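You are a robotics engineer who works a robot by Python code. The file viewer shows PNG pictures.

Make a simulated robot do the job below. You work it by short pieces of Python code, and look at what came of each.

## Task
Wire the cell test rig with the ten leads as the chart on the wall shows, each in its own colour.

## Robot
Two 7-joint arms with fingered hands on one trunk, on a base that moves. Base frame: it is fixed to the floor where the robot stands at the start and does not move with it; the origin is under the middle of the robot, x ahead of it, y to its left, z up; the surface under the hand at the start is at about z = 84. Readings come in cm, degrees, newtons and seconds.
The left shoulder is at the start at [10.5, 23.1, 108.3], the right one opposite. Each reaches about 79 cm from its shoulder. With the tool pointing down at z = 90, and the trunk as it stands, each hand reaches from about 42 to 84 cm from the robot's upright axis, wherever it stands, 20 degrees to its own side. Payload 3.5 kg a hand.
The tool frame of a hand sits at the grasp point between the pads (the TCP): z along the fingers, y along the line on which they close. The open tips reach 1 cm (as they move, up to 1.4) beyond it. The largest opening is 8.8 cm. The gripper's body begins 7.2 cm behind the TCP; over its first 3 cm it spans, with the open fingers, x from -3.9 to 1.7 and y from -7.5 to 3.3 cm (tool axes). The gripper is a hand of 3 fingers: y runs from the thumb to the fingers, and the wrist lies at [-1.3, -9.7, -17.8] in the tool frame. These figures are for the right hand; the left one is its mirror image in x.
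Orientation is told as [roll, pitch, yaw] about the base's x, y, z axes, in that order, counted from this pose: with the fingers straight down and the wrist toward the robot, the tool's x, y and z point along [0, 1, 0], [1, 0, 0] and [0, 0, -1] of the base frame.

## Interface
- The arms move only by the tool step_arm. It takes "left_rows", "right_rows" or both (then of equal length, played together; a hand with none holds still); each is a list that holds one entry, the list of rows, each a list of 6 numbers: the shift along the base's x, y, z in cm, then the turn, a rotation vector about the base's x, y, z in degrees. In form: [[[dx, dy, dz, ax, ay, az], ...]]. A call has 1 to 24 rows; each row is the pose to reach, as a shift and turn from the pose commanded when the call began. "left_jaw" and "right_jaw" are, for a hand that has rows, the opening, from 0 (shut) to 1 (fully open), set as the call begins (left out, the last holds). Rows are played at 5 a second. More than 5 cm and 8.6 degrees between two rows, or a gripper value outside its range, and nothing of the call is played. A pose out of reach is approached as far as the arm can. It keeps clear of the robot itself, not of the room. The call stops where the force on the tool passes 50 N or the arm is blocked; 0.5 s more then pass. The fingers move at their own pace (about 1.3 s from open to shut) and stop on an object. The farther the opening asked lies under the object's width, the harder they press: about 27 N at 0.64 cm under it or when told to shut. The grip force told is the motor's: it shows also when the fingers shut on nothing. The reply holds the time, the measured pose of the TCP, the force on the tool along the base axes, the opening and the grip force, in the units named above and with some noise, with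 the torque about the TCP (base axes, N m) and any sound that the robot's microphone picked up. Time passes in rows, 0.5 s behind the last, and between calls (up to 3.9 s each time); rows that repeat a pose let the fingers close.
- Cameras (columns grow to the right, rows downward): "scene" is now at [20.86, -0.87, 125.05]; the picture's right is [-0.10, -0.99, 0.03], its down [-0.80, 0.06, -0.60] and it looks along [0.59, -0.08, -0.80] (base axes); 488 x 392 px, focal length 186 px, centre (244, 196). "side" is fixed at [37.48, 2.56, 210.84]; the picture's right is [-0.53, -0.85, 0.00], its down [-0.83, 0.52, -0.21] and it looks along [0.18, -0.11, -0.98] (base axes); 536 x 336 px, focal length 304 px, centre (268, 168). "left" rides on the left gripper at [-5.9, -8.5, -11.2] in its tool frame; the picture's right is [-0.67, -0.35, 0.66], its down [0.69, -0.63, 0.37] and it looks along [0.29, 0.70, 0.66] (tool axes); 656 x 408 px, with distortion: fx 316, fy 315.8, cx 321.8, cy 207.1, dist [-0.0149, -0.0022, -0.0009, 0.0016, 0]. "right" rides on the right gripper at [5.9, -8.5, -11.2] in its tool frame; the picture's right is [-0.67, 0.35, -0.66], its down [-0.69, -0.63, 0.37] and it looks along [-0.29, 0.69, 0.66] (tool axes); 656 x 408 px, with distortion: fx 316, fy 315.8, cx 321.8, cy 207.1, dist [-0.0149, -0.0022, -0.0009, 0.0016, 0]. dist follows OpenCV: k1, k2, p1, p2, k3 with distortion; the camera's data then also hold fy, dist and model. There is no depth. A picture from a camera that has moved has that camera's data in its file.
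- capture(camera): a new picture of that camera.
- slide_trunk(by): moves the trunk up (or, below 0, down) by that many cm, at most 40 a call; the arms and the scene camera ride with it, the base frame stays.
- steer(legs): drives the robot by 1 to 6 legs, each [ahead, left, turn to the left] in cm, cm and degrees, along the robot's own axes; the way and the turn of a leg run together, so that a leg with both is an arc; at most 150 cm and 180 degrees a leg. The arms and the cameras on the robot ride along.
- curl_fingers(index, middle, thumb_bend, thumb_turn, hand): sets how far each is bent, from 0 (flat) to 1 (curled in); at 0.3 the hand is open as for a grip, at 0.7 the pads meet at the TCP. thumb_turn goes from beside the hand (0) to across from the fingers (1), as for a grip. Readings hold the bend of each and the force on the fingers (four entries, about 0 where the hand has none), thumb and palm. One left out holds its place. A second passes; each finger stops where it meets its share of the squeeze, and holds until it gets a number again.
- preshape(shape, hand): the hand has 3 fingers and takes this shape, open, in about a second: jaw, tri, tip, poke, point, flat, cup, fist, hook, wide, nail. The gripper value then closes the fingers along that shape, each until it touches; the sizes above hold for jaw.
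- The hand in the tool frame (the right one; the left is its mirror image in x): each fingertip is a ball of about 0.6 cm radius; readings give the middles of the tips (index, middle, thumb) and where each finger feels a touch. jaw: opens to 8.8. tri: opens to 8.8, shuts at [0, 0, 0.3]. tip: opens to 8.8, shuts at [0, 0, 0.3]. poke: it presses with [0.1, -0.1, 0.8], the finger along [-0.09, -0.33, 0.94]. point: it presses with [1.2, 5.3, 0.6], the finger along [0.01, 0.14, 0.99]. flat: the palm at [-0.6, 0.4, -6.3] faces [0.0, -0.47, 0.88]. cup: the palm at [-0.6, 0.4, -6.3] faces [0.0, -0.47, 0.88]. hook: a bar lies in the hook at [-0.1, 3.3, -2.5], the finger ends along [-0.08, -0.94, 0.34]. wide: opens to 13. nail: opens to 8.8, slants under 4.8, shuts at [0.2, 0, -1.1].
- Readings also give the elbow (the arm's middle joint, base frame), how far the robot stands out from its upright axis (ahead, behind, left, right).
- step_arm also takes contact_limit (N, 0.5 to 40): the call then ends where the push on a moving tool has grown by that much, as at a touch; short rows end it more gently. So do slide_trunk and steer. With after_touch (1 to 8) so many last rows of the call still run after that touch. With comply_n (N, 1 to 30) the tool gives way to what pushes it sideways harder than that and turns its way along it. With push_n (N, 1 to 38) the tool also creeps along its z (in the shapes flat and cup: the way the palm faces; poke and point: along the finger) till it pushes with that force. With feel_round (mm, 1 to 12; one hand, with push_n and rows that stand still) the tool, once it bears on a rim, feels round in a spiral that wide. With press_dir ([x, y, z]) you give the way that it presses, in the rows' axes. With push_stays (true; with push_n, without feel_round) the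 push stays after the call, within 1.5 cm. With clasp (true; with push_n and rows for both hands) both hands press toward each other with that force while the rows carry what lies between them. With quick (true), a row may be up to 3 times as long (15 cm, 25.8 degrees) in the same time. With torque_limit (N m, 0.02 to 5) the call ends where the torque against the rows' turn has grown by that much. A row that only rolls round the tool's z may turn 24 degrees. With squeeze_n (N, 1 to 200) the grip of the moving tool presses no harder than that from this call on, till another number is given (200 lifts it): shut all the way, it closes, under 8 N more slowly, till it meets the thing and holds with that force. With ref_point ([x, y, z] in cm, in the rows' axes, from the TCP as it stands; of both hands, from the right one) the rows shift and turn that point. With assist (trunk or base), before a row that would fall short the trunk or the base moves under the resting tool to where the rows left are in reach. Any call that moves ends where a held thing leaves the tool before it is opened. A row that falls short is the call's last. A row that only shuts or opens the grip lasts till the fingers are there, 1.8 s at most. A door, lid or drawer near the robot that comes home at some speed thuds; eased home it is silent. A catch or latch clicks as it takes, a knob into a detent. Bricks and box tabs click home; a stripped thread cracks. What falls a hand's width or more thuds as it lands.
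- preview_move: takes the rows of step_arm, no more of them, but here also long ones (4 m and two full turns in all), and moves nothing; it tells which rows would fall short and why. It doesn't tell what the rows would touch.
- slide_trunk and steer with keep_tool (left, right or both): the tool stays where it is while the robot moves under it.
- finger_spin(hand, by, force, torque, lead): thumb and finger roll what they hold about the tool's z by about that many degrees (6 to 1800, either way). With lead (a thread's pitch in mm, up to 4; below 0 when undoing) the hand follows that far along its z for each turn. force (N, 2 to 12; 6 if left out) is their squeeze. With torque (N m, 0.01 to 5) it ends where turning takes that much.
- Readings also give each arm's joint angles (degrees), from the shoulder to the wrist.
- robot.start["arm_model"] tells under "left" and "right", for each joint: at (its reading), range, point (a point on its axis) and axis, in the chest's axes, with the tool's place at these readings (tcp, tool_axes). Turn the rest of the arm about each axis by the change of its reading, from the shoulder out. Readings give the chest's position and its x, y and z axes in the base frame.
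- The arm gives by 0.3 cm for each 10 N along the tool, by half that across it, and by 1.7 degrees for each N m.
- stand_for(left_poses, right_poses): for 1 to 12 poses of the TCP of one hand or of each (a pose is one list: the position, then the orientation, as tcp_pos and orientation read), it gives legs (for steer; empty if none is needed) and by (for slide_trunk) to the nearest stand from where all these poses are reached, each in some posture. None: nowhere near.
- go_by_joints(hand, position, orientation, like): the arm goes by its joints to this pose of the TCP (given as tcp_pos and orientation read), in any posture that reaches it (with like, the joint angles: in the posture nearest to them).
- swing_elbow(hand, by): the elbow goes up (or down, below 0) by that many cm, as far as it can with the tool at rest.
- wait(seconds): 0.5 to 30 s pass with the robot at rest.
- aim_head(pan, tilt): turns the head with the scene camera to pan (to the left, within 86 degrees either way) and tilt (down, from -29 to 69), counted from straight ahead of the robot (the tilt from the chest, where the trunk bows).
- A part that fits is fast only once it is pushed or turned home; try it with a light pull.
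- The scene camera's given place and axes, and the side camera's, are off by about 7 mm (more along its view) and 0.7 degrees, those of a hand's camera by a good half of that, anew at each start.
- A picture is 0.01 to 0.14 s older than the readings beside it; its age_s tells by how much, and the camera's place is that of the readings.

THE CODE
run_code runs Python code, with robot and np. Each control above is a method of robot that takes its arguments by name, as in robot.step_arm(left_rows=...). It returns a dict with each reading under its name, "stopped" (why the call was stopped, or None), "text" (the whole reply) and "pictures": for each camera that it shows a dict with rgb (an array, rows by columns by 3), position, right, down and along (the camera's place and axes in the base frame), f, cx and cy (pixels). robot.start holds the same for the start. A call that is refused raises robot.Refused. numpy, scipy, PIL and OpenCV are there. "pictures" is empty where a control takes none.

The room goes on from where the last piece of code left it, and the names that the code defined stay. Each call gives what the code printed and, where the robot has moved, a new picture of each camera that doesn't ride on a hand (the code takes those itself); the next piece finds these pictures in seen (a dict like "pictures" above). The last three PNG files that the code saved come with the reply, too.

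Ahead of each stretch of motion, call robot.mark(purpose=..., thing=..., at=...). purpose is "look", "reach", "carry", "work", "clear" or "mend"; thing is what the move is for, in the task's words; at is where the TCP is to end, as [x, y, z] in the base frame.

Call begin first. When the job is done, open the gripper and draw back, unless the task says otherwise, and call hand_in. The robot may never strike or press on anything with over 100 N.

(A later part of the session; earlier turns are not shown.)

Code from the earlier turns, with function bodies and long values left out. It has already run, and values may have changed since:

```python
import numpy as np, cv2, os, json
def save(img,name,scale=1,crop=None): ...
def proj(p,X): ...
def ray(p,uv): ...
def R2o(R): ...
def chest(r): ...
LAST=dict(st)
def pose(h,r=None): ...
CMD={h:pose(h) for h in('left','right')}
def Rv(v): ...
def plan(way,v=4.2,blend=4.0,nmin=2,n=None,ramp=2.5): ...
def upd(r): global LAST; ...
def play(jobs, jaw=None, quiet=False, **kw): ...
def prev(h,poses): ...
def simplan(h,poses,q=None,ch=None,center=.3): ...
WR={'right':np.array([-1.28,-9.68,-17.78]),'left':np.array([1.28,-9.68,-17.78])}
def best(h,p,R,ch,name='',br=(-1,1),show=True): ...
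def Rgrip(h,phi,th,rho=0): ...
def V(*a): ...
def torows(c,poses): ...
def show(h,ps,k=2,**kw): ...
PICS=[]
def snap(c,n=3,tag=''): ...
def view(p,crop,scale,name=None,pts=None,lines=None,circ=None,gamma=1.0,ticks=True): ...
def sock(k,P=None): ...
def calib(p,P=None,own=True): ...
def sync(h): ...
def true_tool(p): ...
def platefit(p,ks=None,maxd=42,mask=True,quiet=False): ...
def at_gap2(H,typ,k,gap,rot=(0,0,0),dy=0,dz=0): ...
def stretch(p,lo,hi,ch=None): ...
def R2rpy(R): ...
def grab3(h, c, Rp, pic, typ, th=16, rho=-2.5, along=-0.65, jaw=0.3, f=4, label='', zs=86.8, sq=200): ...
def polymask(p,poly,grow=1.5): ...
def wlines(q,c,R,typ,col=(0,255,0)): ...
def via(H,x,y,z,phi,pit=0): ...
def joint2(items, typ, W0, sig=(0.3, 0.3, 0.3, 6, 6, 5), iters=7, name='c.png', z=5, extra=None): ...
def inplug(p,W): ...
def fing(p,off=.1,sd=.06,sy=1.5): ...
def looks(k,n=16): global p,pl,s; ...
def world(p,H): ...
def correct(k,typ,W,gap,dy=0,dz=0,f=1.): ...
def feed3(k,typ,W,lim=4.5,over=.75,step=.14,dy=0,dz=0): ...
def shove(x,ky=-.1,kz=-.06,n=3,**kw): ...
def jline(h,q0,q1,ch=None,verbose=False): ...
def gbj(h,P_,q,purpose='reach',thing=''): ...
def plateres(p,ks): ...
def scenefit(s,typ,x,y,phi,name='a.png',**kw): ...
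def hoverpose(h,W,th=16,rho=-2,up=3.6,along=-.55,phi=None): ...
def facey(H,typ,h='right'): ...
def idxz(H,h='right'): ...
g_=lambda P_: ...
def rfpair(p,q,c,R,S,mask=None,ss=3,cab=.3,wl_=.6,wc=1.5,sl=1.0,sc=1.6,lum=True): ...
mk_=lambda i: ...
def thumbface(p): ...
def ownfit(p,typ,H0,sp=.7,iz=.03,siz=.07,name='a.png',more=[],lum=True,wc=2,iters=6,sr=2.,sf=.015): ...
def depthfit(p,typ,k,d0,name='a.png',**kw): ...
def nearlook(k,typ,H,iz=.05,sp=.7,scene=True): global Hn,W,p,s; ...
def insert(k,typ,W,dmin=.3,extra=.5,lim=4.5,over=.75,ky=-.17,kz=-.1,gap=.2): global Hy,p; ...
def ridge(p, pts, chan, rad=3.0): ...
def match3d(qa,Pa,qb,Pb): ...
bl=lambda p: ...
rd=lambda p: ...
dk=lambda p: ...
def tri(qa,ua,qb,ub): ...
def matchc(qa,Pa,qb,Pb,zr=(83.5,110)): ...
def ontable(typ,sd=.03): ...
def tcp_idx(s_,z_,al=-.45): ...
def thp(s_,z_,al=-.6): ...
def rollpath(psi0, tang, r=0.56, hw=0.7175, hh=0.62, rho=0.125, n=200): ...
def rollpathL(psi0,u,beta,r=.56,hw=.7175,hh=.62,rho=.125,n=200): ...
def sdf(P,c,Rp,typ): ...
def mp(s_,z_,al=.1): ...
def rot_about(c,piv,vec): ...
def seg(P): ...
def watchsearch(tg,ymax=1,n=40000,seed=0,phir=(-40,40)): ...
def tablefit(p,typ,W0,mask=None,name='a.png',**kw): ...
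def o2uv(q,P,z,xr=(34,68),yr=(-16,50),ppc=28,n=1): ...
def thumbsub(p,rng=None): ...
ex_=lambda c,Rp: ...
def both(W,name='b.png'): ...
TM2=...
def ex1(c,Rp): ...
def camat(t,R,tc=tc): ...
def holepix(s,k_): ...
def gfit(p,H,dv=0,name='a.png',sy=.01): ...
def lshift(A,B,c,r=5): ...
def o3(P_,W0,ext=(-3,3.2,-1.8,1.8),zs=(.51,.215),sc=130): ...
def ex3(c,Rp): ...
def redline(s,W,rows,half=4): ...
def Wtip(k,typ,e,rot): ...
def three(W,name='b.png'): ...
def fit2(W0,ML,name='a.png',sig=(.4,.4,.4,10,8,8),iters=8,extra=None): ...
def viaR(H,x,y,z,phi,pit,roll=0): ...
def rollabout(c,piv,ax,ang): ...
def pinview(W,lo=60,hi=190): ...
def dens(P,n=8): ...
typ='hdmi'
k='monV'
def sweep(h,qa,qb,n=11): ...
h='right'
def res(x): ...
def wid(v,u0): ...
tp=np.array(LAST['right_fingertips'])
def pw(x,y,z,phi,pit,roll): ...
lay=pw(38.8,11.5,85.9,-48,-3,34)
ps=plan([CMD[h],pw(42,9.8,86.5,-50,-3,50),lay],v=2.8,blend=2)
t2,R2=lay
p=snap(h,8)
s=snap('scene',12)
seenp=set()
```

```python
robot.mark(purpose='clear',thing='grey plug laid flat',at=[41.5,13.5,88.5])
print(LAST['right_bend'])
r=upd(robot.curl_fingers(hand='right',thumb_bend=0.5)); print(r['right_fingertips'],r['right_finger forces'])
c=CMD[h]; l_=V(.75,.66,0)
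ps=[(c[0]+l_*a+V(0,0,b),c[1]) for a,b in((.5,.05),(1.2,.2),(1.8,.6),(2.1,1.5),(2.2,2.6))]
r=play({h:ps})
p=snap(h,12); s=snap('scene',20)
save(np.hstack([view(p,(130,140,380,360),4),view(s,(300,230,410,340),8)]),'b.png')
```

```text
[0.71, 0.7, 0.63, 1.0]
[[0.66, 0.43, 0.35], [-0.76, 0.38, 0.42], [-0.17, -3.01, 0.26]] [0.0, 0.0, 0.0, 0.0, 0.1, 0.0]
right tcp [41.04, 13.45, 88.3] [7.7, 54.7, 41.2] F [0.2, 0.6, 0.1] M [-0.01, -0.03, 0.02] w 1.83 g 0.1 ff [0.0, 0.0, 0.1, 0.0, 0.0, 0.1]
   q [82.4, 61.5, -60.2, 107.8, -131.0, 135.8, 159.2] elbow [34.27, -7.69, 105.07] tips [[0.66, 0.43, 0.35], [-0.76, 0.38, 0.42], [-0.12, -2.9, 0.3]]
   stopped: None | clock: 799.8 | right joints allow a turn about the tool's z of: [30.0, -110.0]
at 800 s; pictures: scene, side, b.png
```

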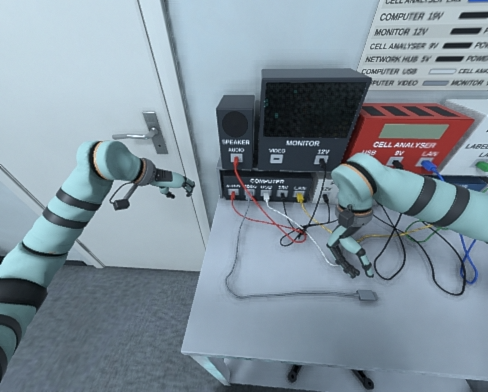

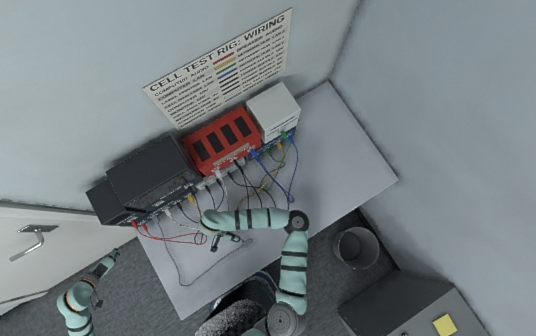

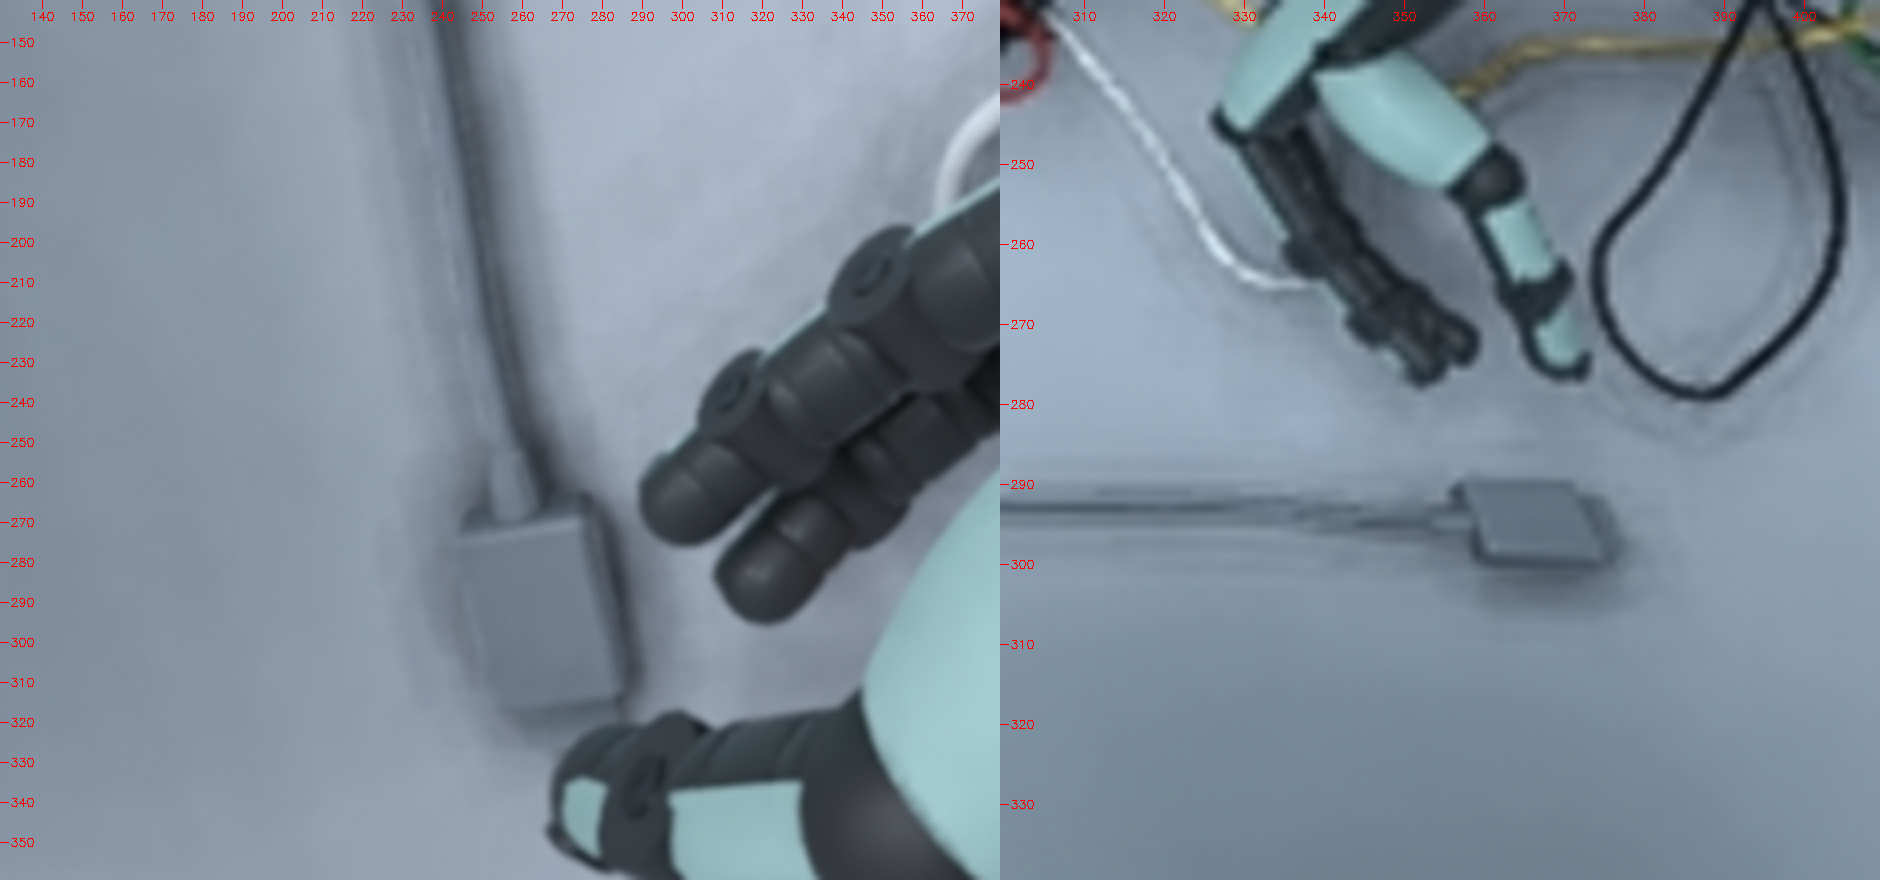

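```python
platefit(s,maxd=90,mask=False,quiet=True); qs=calib(s); q=calib(p)
d=ray(q,(264,291))[0]; X=q['position']+d*((84.7-q['position'][2])/d[2])
mth=polymask(p,[(265,345),(270,325),(282,320),(300,317),(345,312),(350,380),(280,370)],1.5)|polymask(p,[(288,265),(295,250),(330,230),(350,270),(325,296),(308,290),(300,277)],1.5)
W=joint2([(p,mth,dict(sl=1.0,wl_=.4,wc=2))],typ,(X,Rv([0,0,-88])),sig=(.5,.5,.04,3,3,6),name='a.png',iters=8); print(W[0],R2rpy(W[1]))
print('scene px',proj(qs,W[0]))
W=(V(W[0][0],W[0][1],84.7),Rv([0,0,R2rpy(W[1])[2]]))
ch=chest(LAST)
hov=hoverpose('left',W,th=15,rho=-2,up=3.8); best('left',*hov,ch,'hover'); print(hov[0],'cam',hov[0]+hov[1]@V(-5.9,-8.5,-11.2))
best('left',V(63.8,29.6,100.8),Rgrip('left',0,15,-2),ch,'monV')
sync('left'); sync('right')
psL=plan([CMD['left'],(V(52,50,98),Rgrip('left',0,20,-2)),(V(41,27,96),Rgrip('left',-55,15,-2)),(hov[0]+V(0,1,3),hov[1]),hov],blend=6)
show('left',psL,3)
for P_,R__ in [(V(59.5,13,108),Rgrip('right',15,40,-18)),(V(59.5,13,108),Rgrip('right',20,35,-25)),(V(59,14,108),Rgrip('right',10,35,-30))]:
    q_=camat(P_,R__); print('cam',q_['position'].round(1),'px',proj(q_,[sock('monV'),sock('mon12'),sock('spk'),sock('cV')]).round().tolist(),'wr',(P_+R__@WR['right']).round(1)); best('right',P_,R__,ch,br=(1,))
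```

```text
change [-0.11  0.15  0.06  2.39  3.78  0.16] +- [0.01 0.01 0.02 0.43 0.29 0.16] tip sd [0.01 0.02] rms [2.9]
[38.09 11.25 84.76] [  2.4    3.78 -87.76]
scene px [[363.83 294.15]]
hover l | m17 [131, -6, -119, 46, -146, -94, -105] el[34, 39, 115] J7 -113..-46 | m20 [118, -3, -90, 46, -60, 98, 31] el[36, 41, 110] J7 5..34
[37.99 11.88 88.91] cam [46.47 20.82 97.9 ]
monV l | m49 [100, 27, -46, 59, 115, -87, -19] el[41, 58, 108] J7 -76..-13 | m57 [112, 34, -74, 60, -83, 69, 113] el[40, 60, 114] J7 43..113
[58.  55.  93.3] [  64.   67.  -32.  105. -114.   75.  120.] 0.0 el [ 29.  81. 102.] wr [ 50.  64. 110.]
[50.6 47.  97.7] [ 80.  71. -46. 112. -94.  74. 115.] 0.0 el [ 31.  80. 107.] wr [ 47.  58. 115.]
[45.8 37.1 96.9] [ 94.  58. -60. 109. -84.  73. 102.] 0.0 el [ 36.  74. 109.] wr [ 48.  48. 114.]
[41.2 27.2 95.9] [104.  39. -69.  97. -75.  78.  84.] 0.0 el [ 40.  64. 111.] wr [ 48.  36. 113.]
[38.9 17.  93.1] [112.  14. -76.  69. -71.  92.  53.] 0.0 el [ 40.  50. 111.] wr [ 48.  22. 110.]
[38.  11.9 88.9] [114.  -3. -82.  46. -70. 101.  33.] 0.0 el [ 36.  42. 109.] wr [ 48.  16. 106.]
17 rows; max step 4.2 8.01 8.0
cam [ 50.5   1.5 109.9] px [[261.0, 230.0], [221.0, 314.0], [281.0, 190.0], [180.0, 205.0]] wr [ 52.9  -2.9 118.7]
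 r | m56 [66, 56, -4, 88, -101, 96, 77] el[32, -9, 100] J7 30..77
cam [ 52.2   0.4 109.7] px [[257.0, 262.0], [224.0, 346.0], [272.0, 223.0], [172.0, 251.0]] wr [ 56.1  -4.4 117.8]
 r | m66 [71, 61, -16, 78, -83, 95, 70] el[32, -10, 103] J7 21..69
cam [ 49.6   2.7 108.9] px [[239.0, 248.0], [220.0, 350.0], [247.0, 200.0], [144.0, 238.0]] wr [ 52.8  -3.4 116.4]
 r | m55 [62, 53, 0, 89, -98, 90, 87] el[32, -9, 97] J7 29..87
at 800 s; pictures: a.png
```

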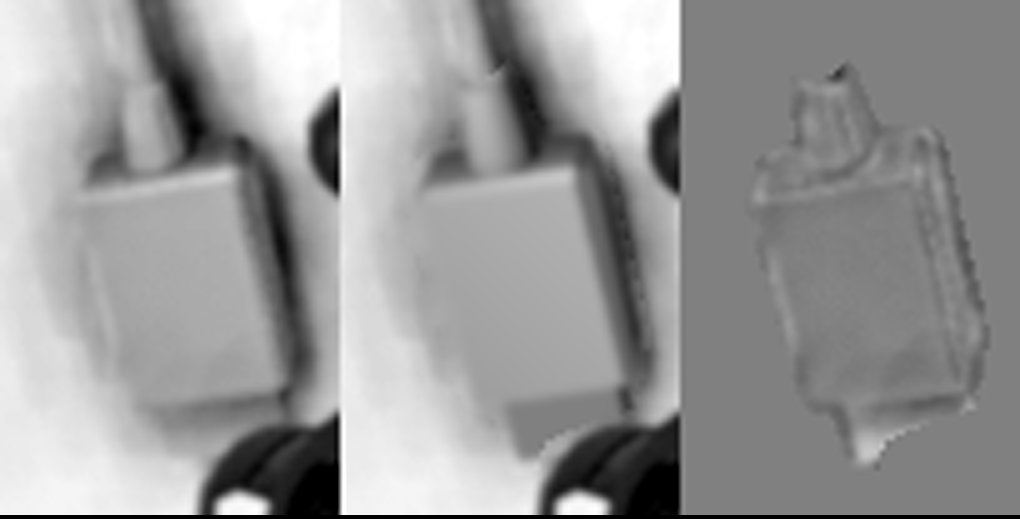

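```python
WATCHR=(V(59.3,11.5,108.5),Rgrip('right',10,42,-22)); q_=camat(*WATCHR); print(q_['position'].round(1),proj(q_,[sock('monV'),sock('mon12'),sock('spk')]).round().tolist(),(WATCHR[0]+WATCHR[1]@WR['right']).round(1))
psR=plan([CMD['right'],(V(42.5,11.5,95),Rgrip('right',-40,0,40)),(V(51,9,105.5),Rgrip('right',-15,20,8)),WATCHR],blend=5)
show('right',psR,3)
n=max(len(psR),len(psL)); psL2=[CMD['left']]*2+psL
for i in range(0,max(len(psL2),len(psR)),2):
    a=psL2[min(i,len(psL2)-1)]; b=psR[min(i,len(psR)-1)]
    A=np.array([a[0]+a[1]@v for v in (V(0,0,0),V(0,0,-7),V(-5.9,-8.5,-11.2),WR['left'])]); B=np.array([b[0]+b[1]@v for v in (V(0,0,0),V(0,3,-6),V(5.9,-8.5,-11.2),WR['right'])])
    print(i,np.linalg.norm(A[:,None]-B[None],axis=2).min().round(1),end='; ')
r=robot.preview_move(left_rows=[torows(CMD['left'],psL2)],right_rows=[torows(CMD['right'],(psR+[psR[-1]]*24)[:len(psL2)])]); print(r['text'],len(psR),len(psL2))
```

```text
[ 49.2   0.8 109.4] [[244.0, 210.0], [213.0, 294.0], [260.0, 167.0]] [ 51.   -4.4 117.9]
[41.5 12.9 90.3] [  94.   67.  -72.  110. -118.  121.  163.] 0.0 el [ 34.  -9. 110.] wr [ 49.  16. 109.]
[43.9 11.1 96.8] [ 103.   78.  -70.  116. -111.  109.  151.] 0.0 el [ 30. -11. 115.] wr [ 45.  12. 117.]
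[ 47.9   9.9 101.7] [ 103.   87.  -65.  115. -103.   94.  136.] 0.0 el [ 26. -14. 116.] wr [ 44.   8. 122.]
[ 52.1   9.3 105.9] [ 98.  92. -59. 109. -87.  76. 117.] 0.0 el [ 23. -15. 116.] wr [ 45.   2. 123.]
[ 56.6  10.7 107.5] [ 88.  91. -54. 101. -62.  58.  93.] 0.0 el [ 23. -16. 114.] wr [ 48.  -2. 120.]
[ 59.3  11.5 108.5] [ 81.  86. -49.  93. -47.  56.  72.] 0.0 el [ 25. -15. 111.] wr [ 51.  -4. 118.]
17 rows; max step 2.57 7.9 7.84
0 40.2; 2 40.7; 4 37.1; 6 32.3; 8 28.0; 10 24.8; 12 22.4; 14 16.3; 16 10.3; 18 11.1; every row is in reach
left fingertips at the last pose, as now bent (base frame): [[35.9, 12.3, 88.6], [35.8, 11.0, 88.9], [40.1, 12.0, 88.5]]
right fingertips at the last pose, as now bent (base frame): [[59.0, 11.9, 108.1], [60.1, 11.8, 108.9], [60.1, 8.8, 107.3]] 17 19
at 800 s; pictures: scene, side
```

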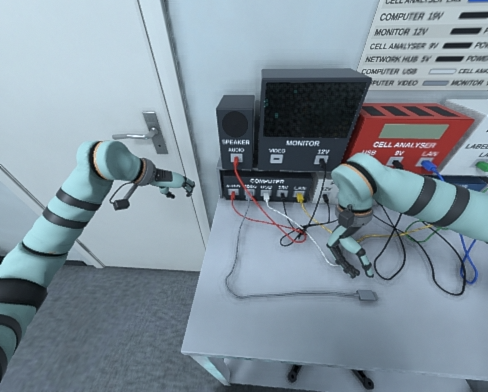

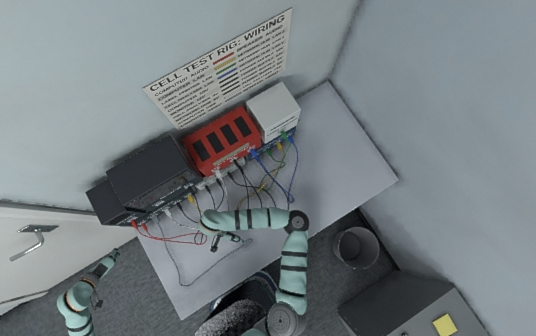

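```python
WATCHR=(V(59.3,9.5,108.5),Rgrip('right',12,42,-22))
psR=plan([CMD['right'],(V(42.5,11,95),Rgrip('right',-40,0,40)),(V(51,6,105.5),Rgrip('right',-15,20,8)),WATCHR],blend=5)
h='left'; hl='right'
robot.mark(purpose='reach',thing='grey plug on the table',at=[round(float(x),1) for x in hov[0]])
r=play({'left':[CMD['left']]*2+psL,'right':psR},jaw={'left':.34,'right':.2})
pH=p=snap(h,20); s=snap('scene',12); pl=snap(hl,10)
save(p,'b.png',2); save(pl,'c.png',2)
W0=W; W=tablefit(p,typ,W0)
```

```text
left tcp [38.03, 12.03, 88.99] [14.9, -2.0, -177.7] F [0.3, 0.6, 0.3] M [0.02, -0.02, 0.0] w 2.9 g 0.1 ff [0.0, 0.0, 0.0, 0.0, 0.1, 0.1]
   q [102.7, -5.6, -59.4, 48.8, -102.8, 113.6, 35.8] elbow [36.26, 42.35, 104.14] tips [[-0.53, 2.06, 0.24], [0.9, 2.14, 0.31], [0.0, -2.12, 0.37]]
right tcp [59.2, 9.44, 108.48] [-41.9, -22.1, 101.6] F [0.2, -0.3, -0.4] M [0.01, 0.01, -0.01] w 1.73 g 0.1 ff [0.0, 0.1, 0.0, 0.0, 0.0, 0.0]
   q [61.0, 66.5, -6.6, 89.4, -85.3, 83.0, 78.7] elbow [28.37, -12.86, 101.87] tips [[0.58, 1.51, 0.31], [-1.01, 1.45, 0.35], [-0.02, -1.64, 0.26]]
   stopped: None | clock: 804.7 | left joints allow a turn about the tool's z of: [0.0, -100.0] | right joints allow a turn about the tool's z of: [60.0, -360.0]
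change [ 0.01  0.13 -0.    2.44  0.36  1.24] +- [0.02 0.01 0.02 0.52 0.53 0.32] tip sd [0.02 0.03] rms [3.7]
[38.22 11.25 84.7 ] [  2.44   0.34 -86.51]
at 805 s; pictures: scene, side, b.png, c.png, a.png
```

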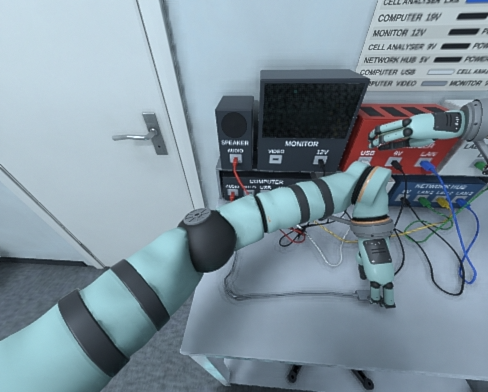

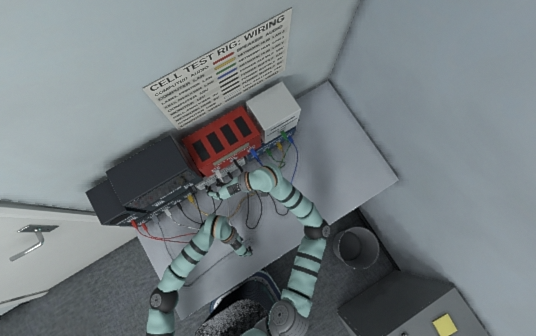

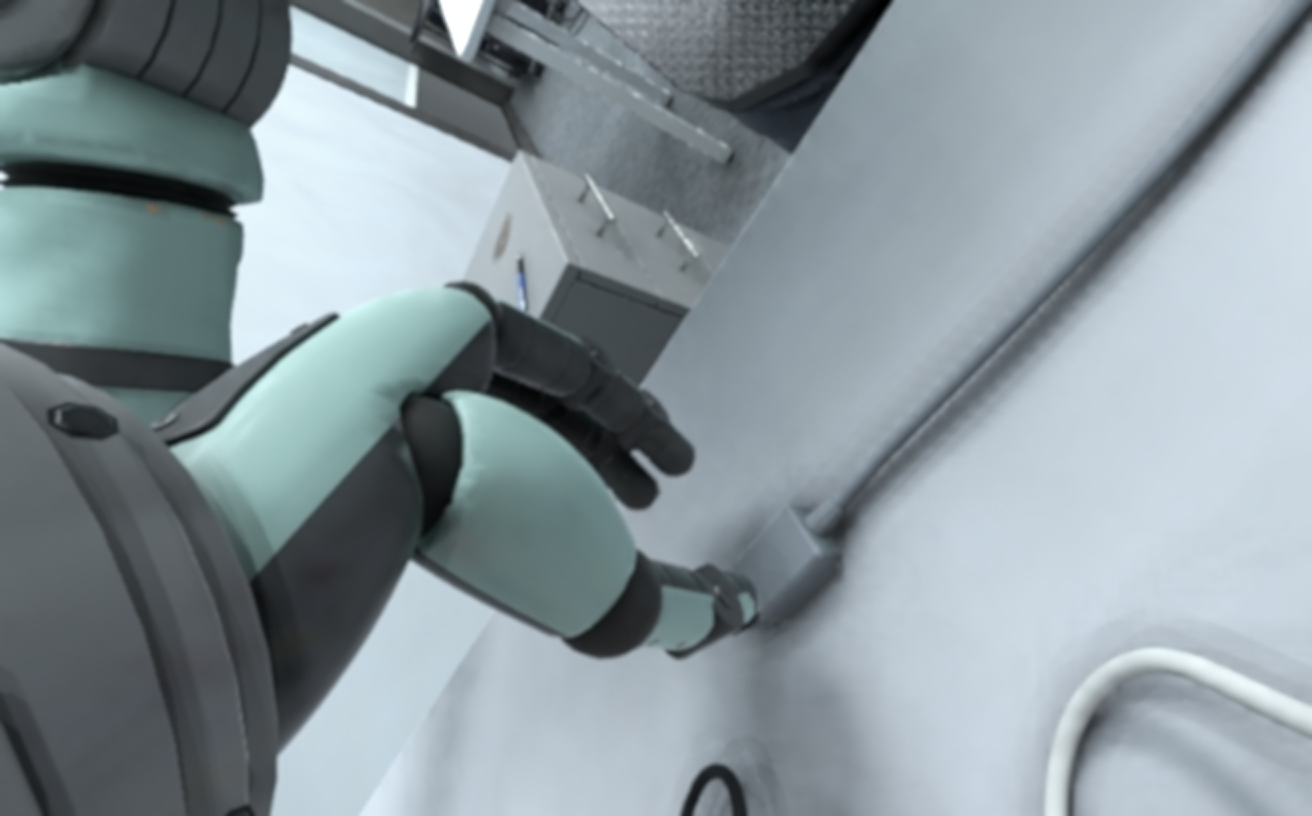

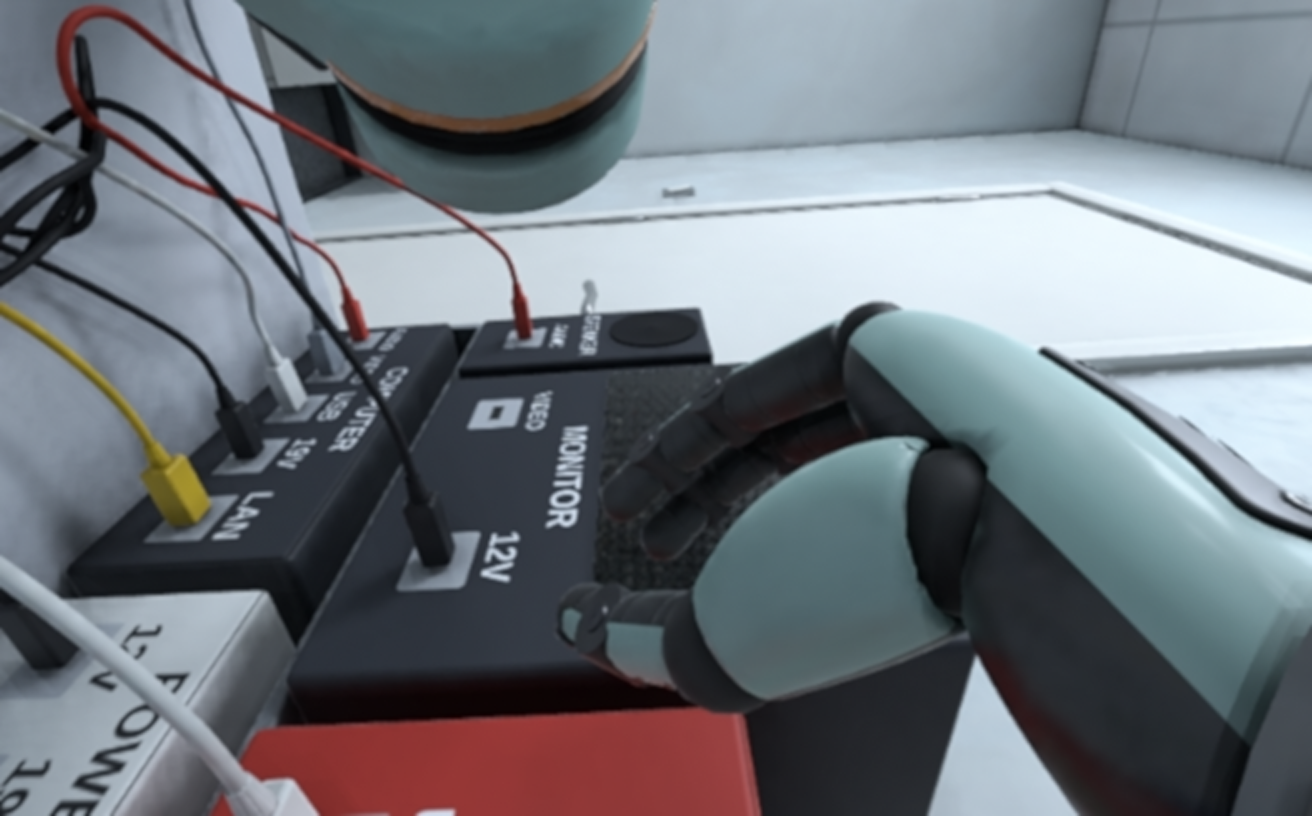

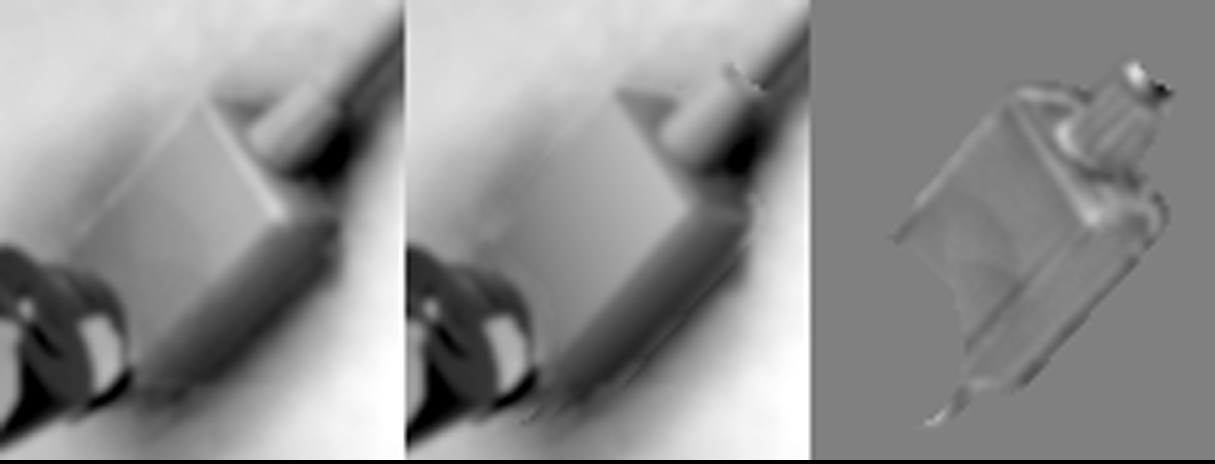

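```python
W=(V(38.2,11.25,84.7),Rv([0,0,-87]))
Rg=Rgrip(h,-87,15,-2); prev(h,[(CMD[h][0]+V(0,0,-2),Rg),(CMD[h][0]+V(0,0,-4.2),Rg)])
print([ (P_['id'],P_['tag'],P_['state']['left_fingertips'],P_['state'].get('left_touch')) for P_ in PICS if P_['tag'].startswith('closed') and P_['cam']=='left'][-2:])
p,Ht=grab3(h,*W,pH,typ,th=15,rho=-2,along=-.5,jaw=.32,f=7,label='grey plug',sq=16)
if p is not None: view(stretch(p,10,200),(290,200,420,330),8,'b.png',lines=wlines(calib(p),*W,typ))
```

```text
every row is in reach
left fingertips at the last pose, as now bent (base frame): [[35.8, 12.3, 84.4], [35.8, 11.0, 84.7], [40.1, 12.1, 84.3]]
[(399, 'closed black 12V lead, second plug', [[-0.38, 0.97, 0.28], [0.82, 0.84, 0.27], [-0.02, -0.94, 0.19]], [[-0.52, 0.63, 0.43], [0.84, 0.68, 0.32], [-0.02, -0.58, 0.17]]), (412, 'closed grey lead, first plug', [[-0.61, 1.15, 0.27], [0.96, 1.08, 0.42], [0.05, -1.67, 0.31]], [[-0.64, 0.86, 0.68], [0.84, 0.67, 0.32], [-0.01, -1.24, 0.39]])]
left tcp [37.98, 11.69, 85.0] [14.8, -2.1, -177.2] F [0.6, 0.3, -0.3] M [-0.02, 0.04, 0.03] w 2.43 g 12.1 ff [4.3, 1.4, 0.0, 0.0, 5.7, 0.1]
   q [105.1, -5.0, -73.3, 46.9, -85.9, 102.9, 35.5] elbow [36.19, 42.2, 104.38] tips [[-0.52, 1.58, 0.25], [0.92, 1.69, 0.27], [-0.11, -1.26, 0.11]]
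   stopped: stopped in row 9 (left hand): the force on the tool changed by as much as was asked; the commanded pose now lies on the row's line, as far along as the tool got | clock: 807.2 | left joints allow a turn about the tool's z of: [0.0, -100.0] | stopped in row 9 (left hand): the force on the tool changed by as much as was asked; the commanded pose now lies on the row's line, as far along as the tool got
tips z [84.68 85.04 84.82]
left tcp [37.82, 11.79, 85.03] [15.0, -2.3, -177.2] F [-0.4, 0.7, 6.3] M [0.01, 0.08, -0.01] w 1.84 g 16.4 ff [13.6, 4.6, 0.0, 0.0, 13.5, 0.0]
   q [105.0, -5.1, -73.3, 46.6, -85.8, 103.1, 35.2] elbow [36.19, 42.2, 104.38] tips [[-0.42, 1.47, 0.25], [0.96, 1.39, 0.36], [-0.02, -1.32, 0.22]]
   stopped: None | clock: 808.6 | left joints allow a turn about the tool's z of: [0.0, -100.0]
tips z [84.74 84.99 84.76] [[-0.61, 1.14, 0.47], [0.91, 1.12, 0.3], [-0.08, -0.98, 0.17]]
tips in plug [[-0.91, -1.83, 0.04], [0.46, -1.75, 0.29], [-0.52, 0.96, 0.06]]
at 809 s; pictures: scene, side, b.png
```

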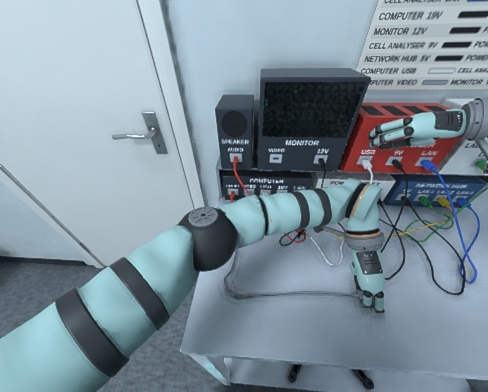

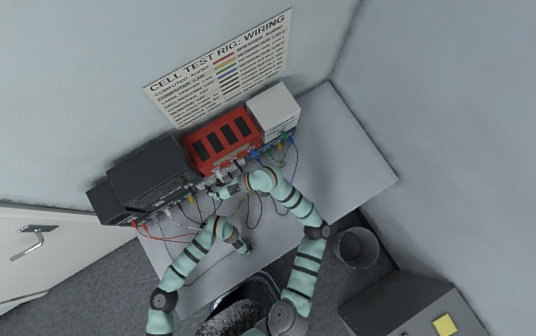

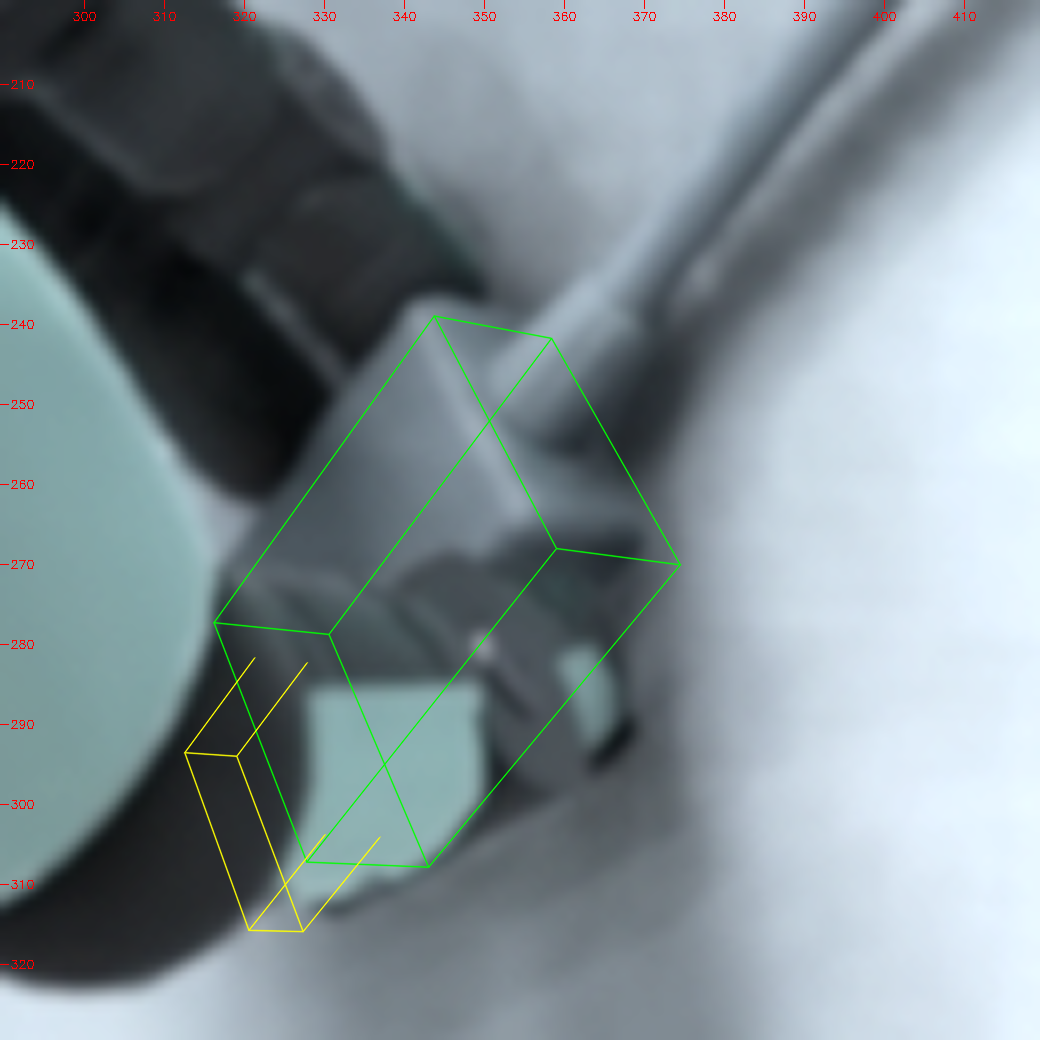

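```python
print(TM2)
p=snap(h,30,'closed grey2'); t_,R_=true_tool(p); tp=np.array(LAST['left_fingertips'])
ymid=((tp[0,1]+tp[1,1])/2+tp[2,1])/2; H0=(V(Ht[0][0],ymid,Ht[0][2]),Ht[1])
print('H0',H0[0])
for dv in (-6,):
    Wx=gfit(p,H0,dv,sy=.05); Hy=inplug(p,Wx); print(Wx[0],R2rpy(Wx[1]),'tips in plug',((tp-Hy[0])@Hy[1]).round(2).tolist())
im=view(stretch(p,10,200),(300,215,400,320),9,lines=wlines(calib(p),*Wx,typ),pts=[(a,b-6) for a,b in TM2]); save(np.hstack([im,view(stretch(p,10,200),(300,215,400,320),9)]),'b.png')
```

```text
[(296, 262), (316, 262), (318, 271), (340, 273), (343, 271.5), (348, 270.5), (353, 271.5), (358, 274), (365, 277), (368, 279), (372, 287), (375, 298), (360, 307), (333, 317), (296, 330)]
H0 [0.46 0.05 0.45]
change [ 0.06 -0.03 -0.14  2.87  0.68 -2.85] +- [0.03 0.03 0.03 0.88 0.66 0.6 ] tip sd [0.04 0.05] rms [6.5]
(array([-28.51, -20.94, -15.98]), array([  2.83,  -1.65, -89.83]))
tips in plug [[-0.89, -1.42, 0.22], [0.46, -1.25, 0.48], [-0.64, 1.39, 0.1]]
[37.75 11.17 84.58] [  2.86   0.75 -89.84] tips in plug [[-0.89, -1.42, 0.22], [0.46, -1.25, 0.48], [-0.64, 1.39, 0.1]]
at 809 s; pictures: a.png, b.png
```

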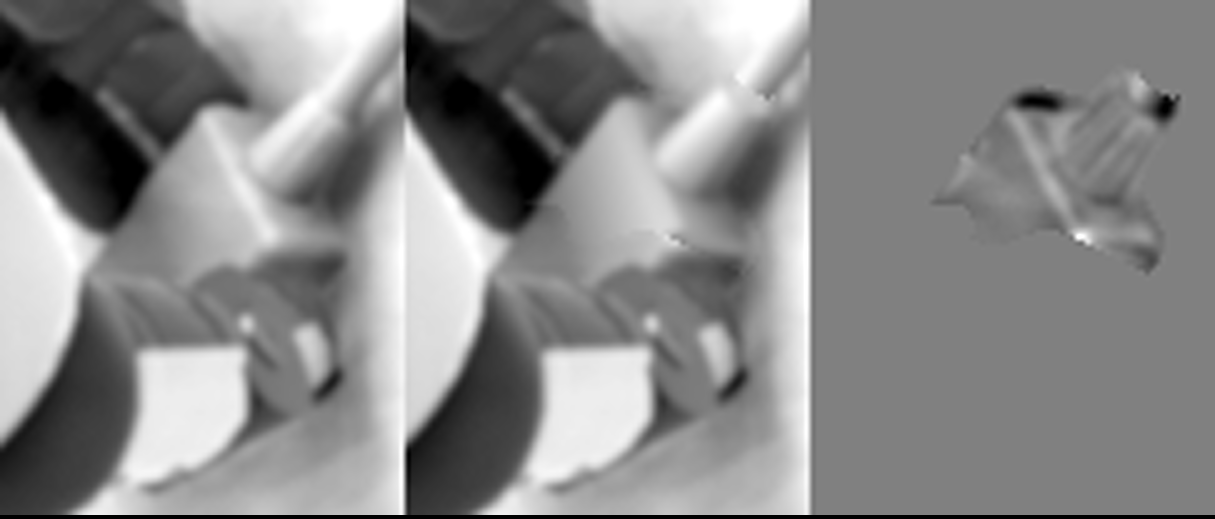

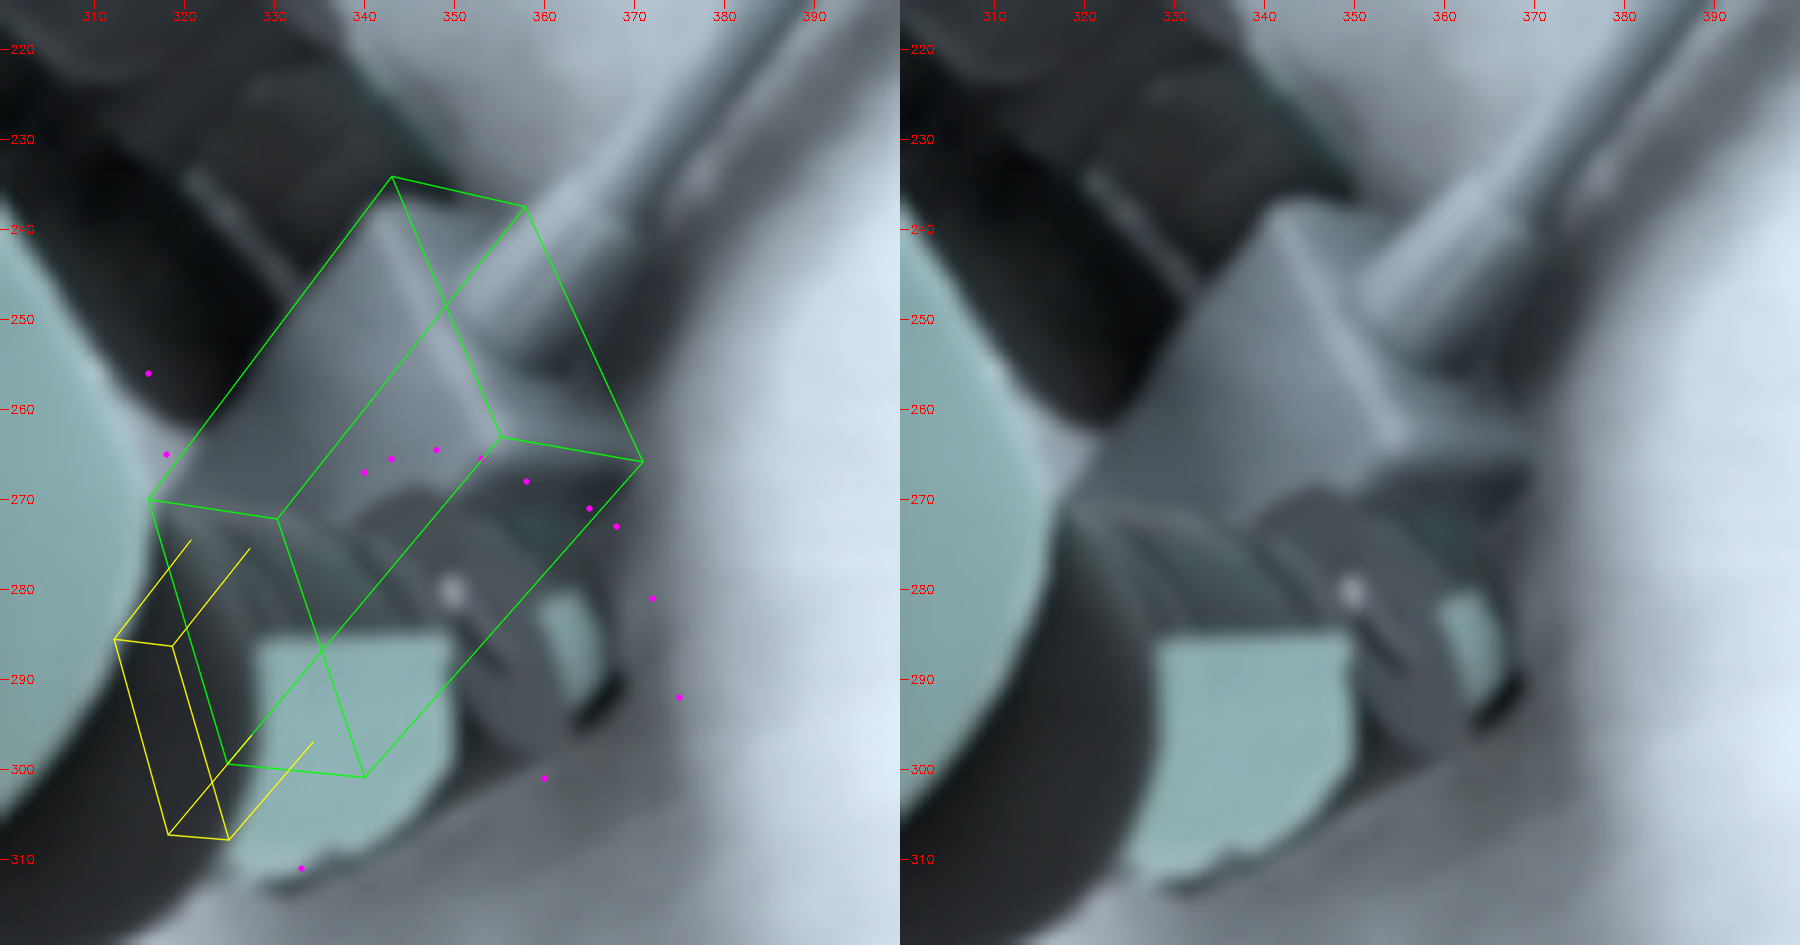

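```python
Wt=(V(37.77,11.2,84.7),Rv([0,0,-88]))
Hy=inplug(p,Wt); print('tips in plug',((tp-Hy[0])@Hy[1]).round(2).tolist())
sync(h)
e=at_gap2(Hy,typ,k,.8)
way=[CMD[h],via(Hy,38,12.2,90.5,-85),via(Hy,43,20,99,-45),via(Hy,53,28,101.6,-6),via(Hy,59.5,29.6,100.7,0),e]
ps=plan(way,v=3.8,blend=4)
show(h,ps,3); prev(h,ps); print(e[0],R2o(e[1]),'wrist',e[0]+e[1]@WR[h])
```

```text
tips in plug [[-0.91, -1.42, 0.04], [0.45, -1.31, 0.29], [-0.57, 1.38, 0.06]]
tips in plug [[-0.91, -1.42, 0.04], [0.45, -1.31, 0.29], [-0.57, 1.38, 0.06]]
[38.3 13.2 91.3] [113.   4. -78.  57. -71.  96.  45.] 0.0 el [ 38.  45. 110.] wr [ 48.  18. 108.]
[40.7 17.2 95.7] [112.  20. -74.  76. -70.  80.  74.] 0.0 el [ 40.  53. 112.] wr [ 48.  25. 113.]
[43.6 21.2 99.6] [113.  32. -72.  88. -73.  70. 100.] 0.0 el [ 40.  59. 114.] wr [ 48.  31. 117.]
[ 48.8  25.3 101. ] [114.  41. -75.  91. -78.  62. 120.] 0.0 el [ 39.  63. 116.] wr [ 49.  36. 118.]
[ 56.   29.  101.4] [115.  44. -79.  85. -82.  60. 131.] 0.0 el [ 39.  64. 117.] wr [ 53.  39. 119.]
[ 62.4  29.7 100.9] [113.  37. -78.  66. -81.  65. 118.] 0.0 el [ 40.  61. 115.] wr [ 59.  40. 118.]
18 rows; max step 3.63 7.05 7.05
every row is in reach
left fingertips at the last pose, as now bent (base frame): [[62.2, 28.3, 100.3], [63.5, 28.2, 100.6], [62.5, 31.0, 100.4]]
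[ 62.41  29.71 100.86] [ 15.   -2.3 -89.2] wrist [ 58.9   40.04 117.96]
at 809 s; pictures: scene, side
```

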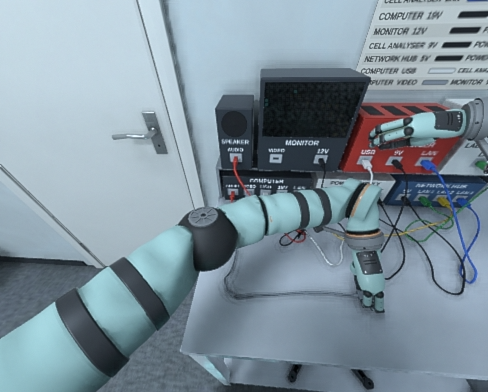

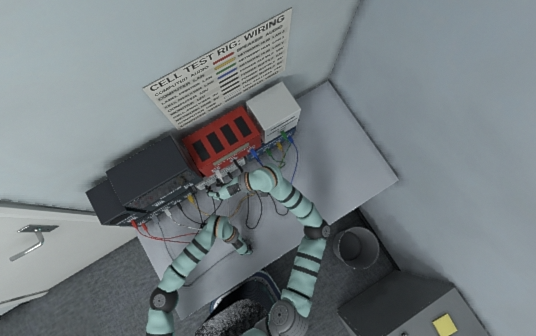

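```python
pl0=snap(hl,30,'empty monV'); platefit(pl0,maxd=60,quiet=True)
robot.mark(purpose='carry',thing='grey plug to MONITOR VIDEO',at=[round(float(x),1) for x in e[0]])
r=play({h:ps})
looks(k,24)
W0=world(p,Hy); three(W0,'b.png')
save(s,'a.png',3); save(pl,'c.png',2)
```

```text
left tcp [62.47, 29.83, 100.56] [14.9, -1.9, -89.0] F [-0.7, 1.1, -0.2] M [-0.02, 0.0, 0.02] w 1.6 g 10.6 ff [6.0, 3.8, 0.0, 0.0, 9.8, 0.1]
   q [107.5, 35.7, -65.8, 67.5, -95.0, 72.3, 119.9] elbow [40.48, 61.44, 112.43] tips [[-0.46, 1.36, 0.35], [0.92, 1.4, 0.33], [-0.04, -1.41, 0.2]]
   stopped: None | clock: 812.8 | left joints allow a turn about the tool's z of: [30.0, -30.0]
(array([-0.79,  0.02, -0.35]), array([ 0.27, -0.01,  0.24]))
at 813 s; pictures: scene, side, b.png, a.png, c.png
```

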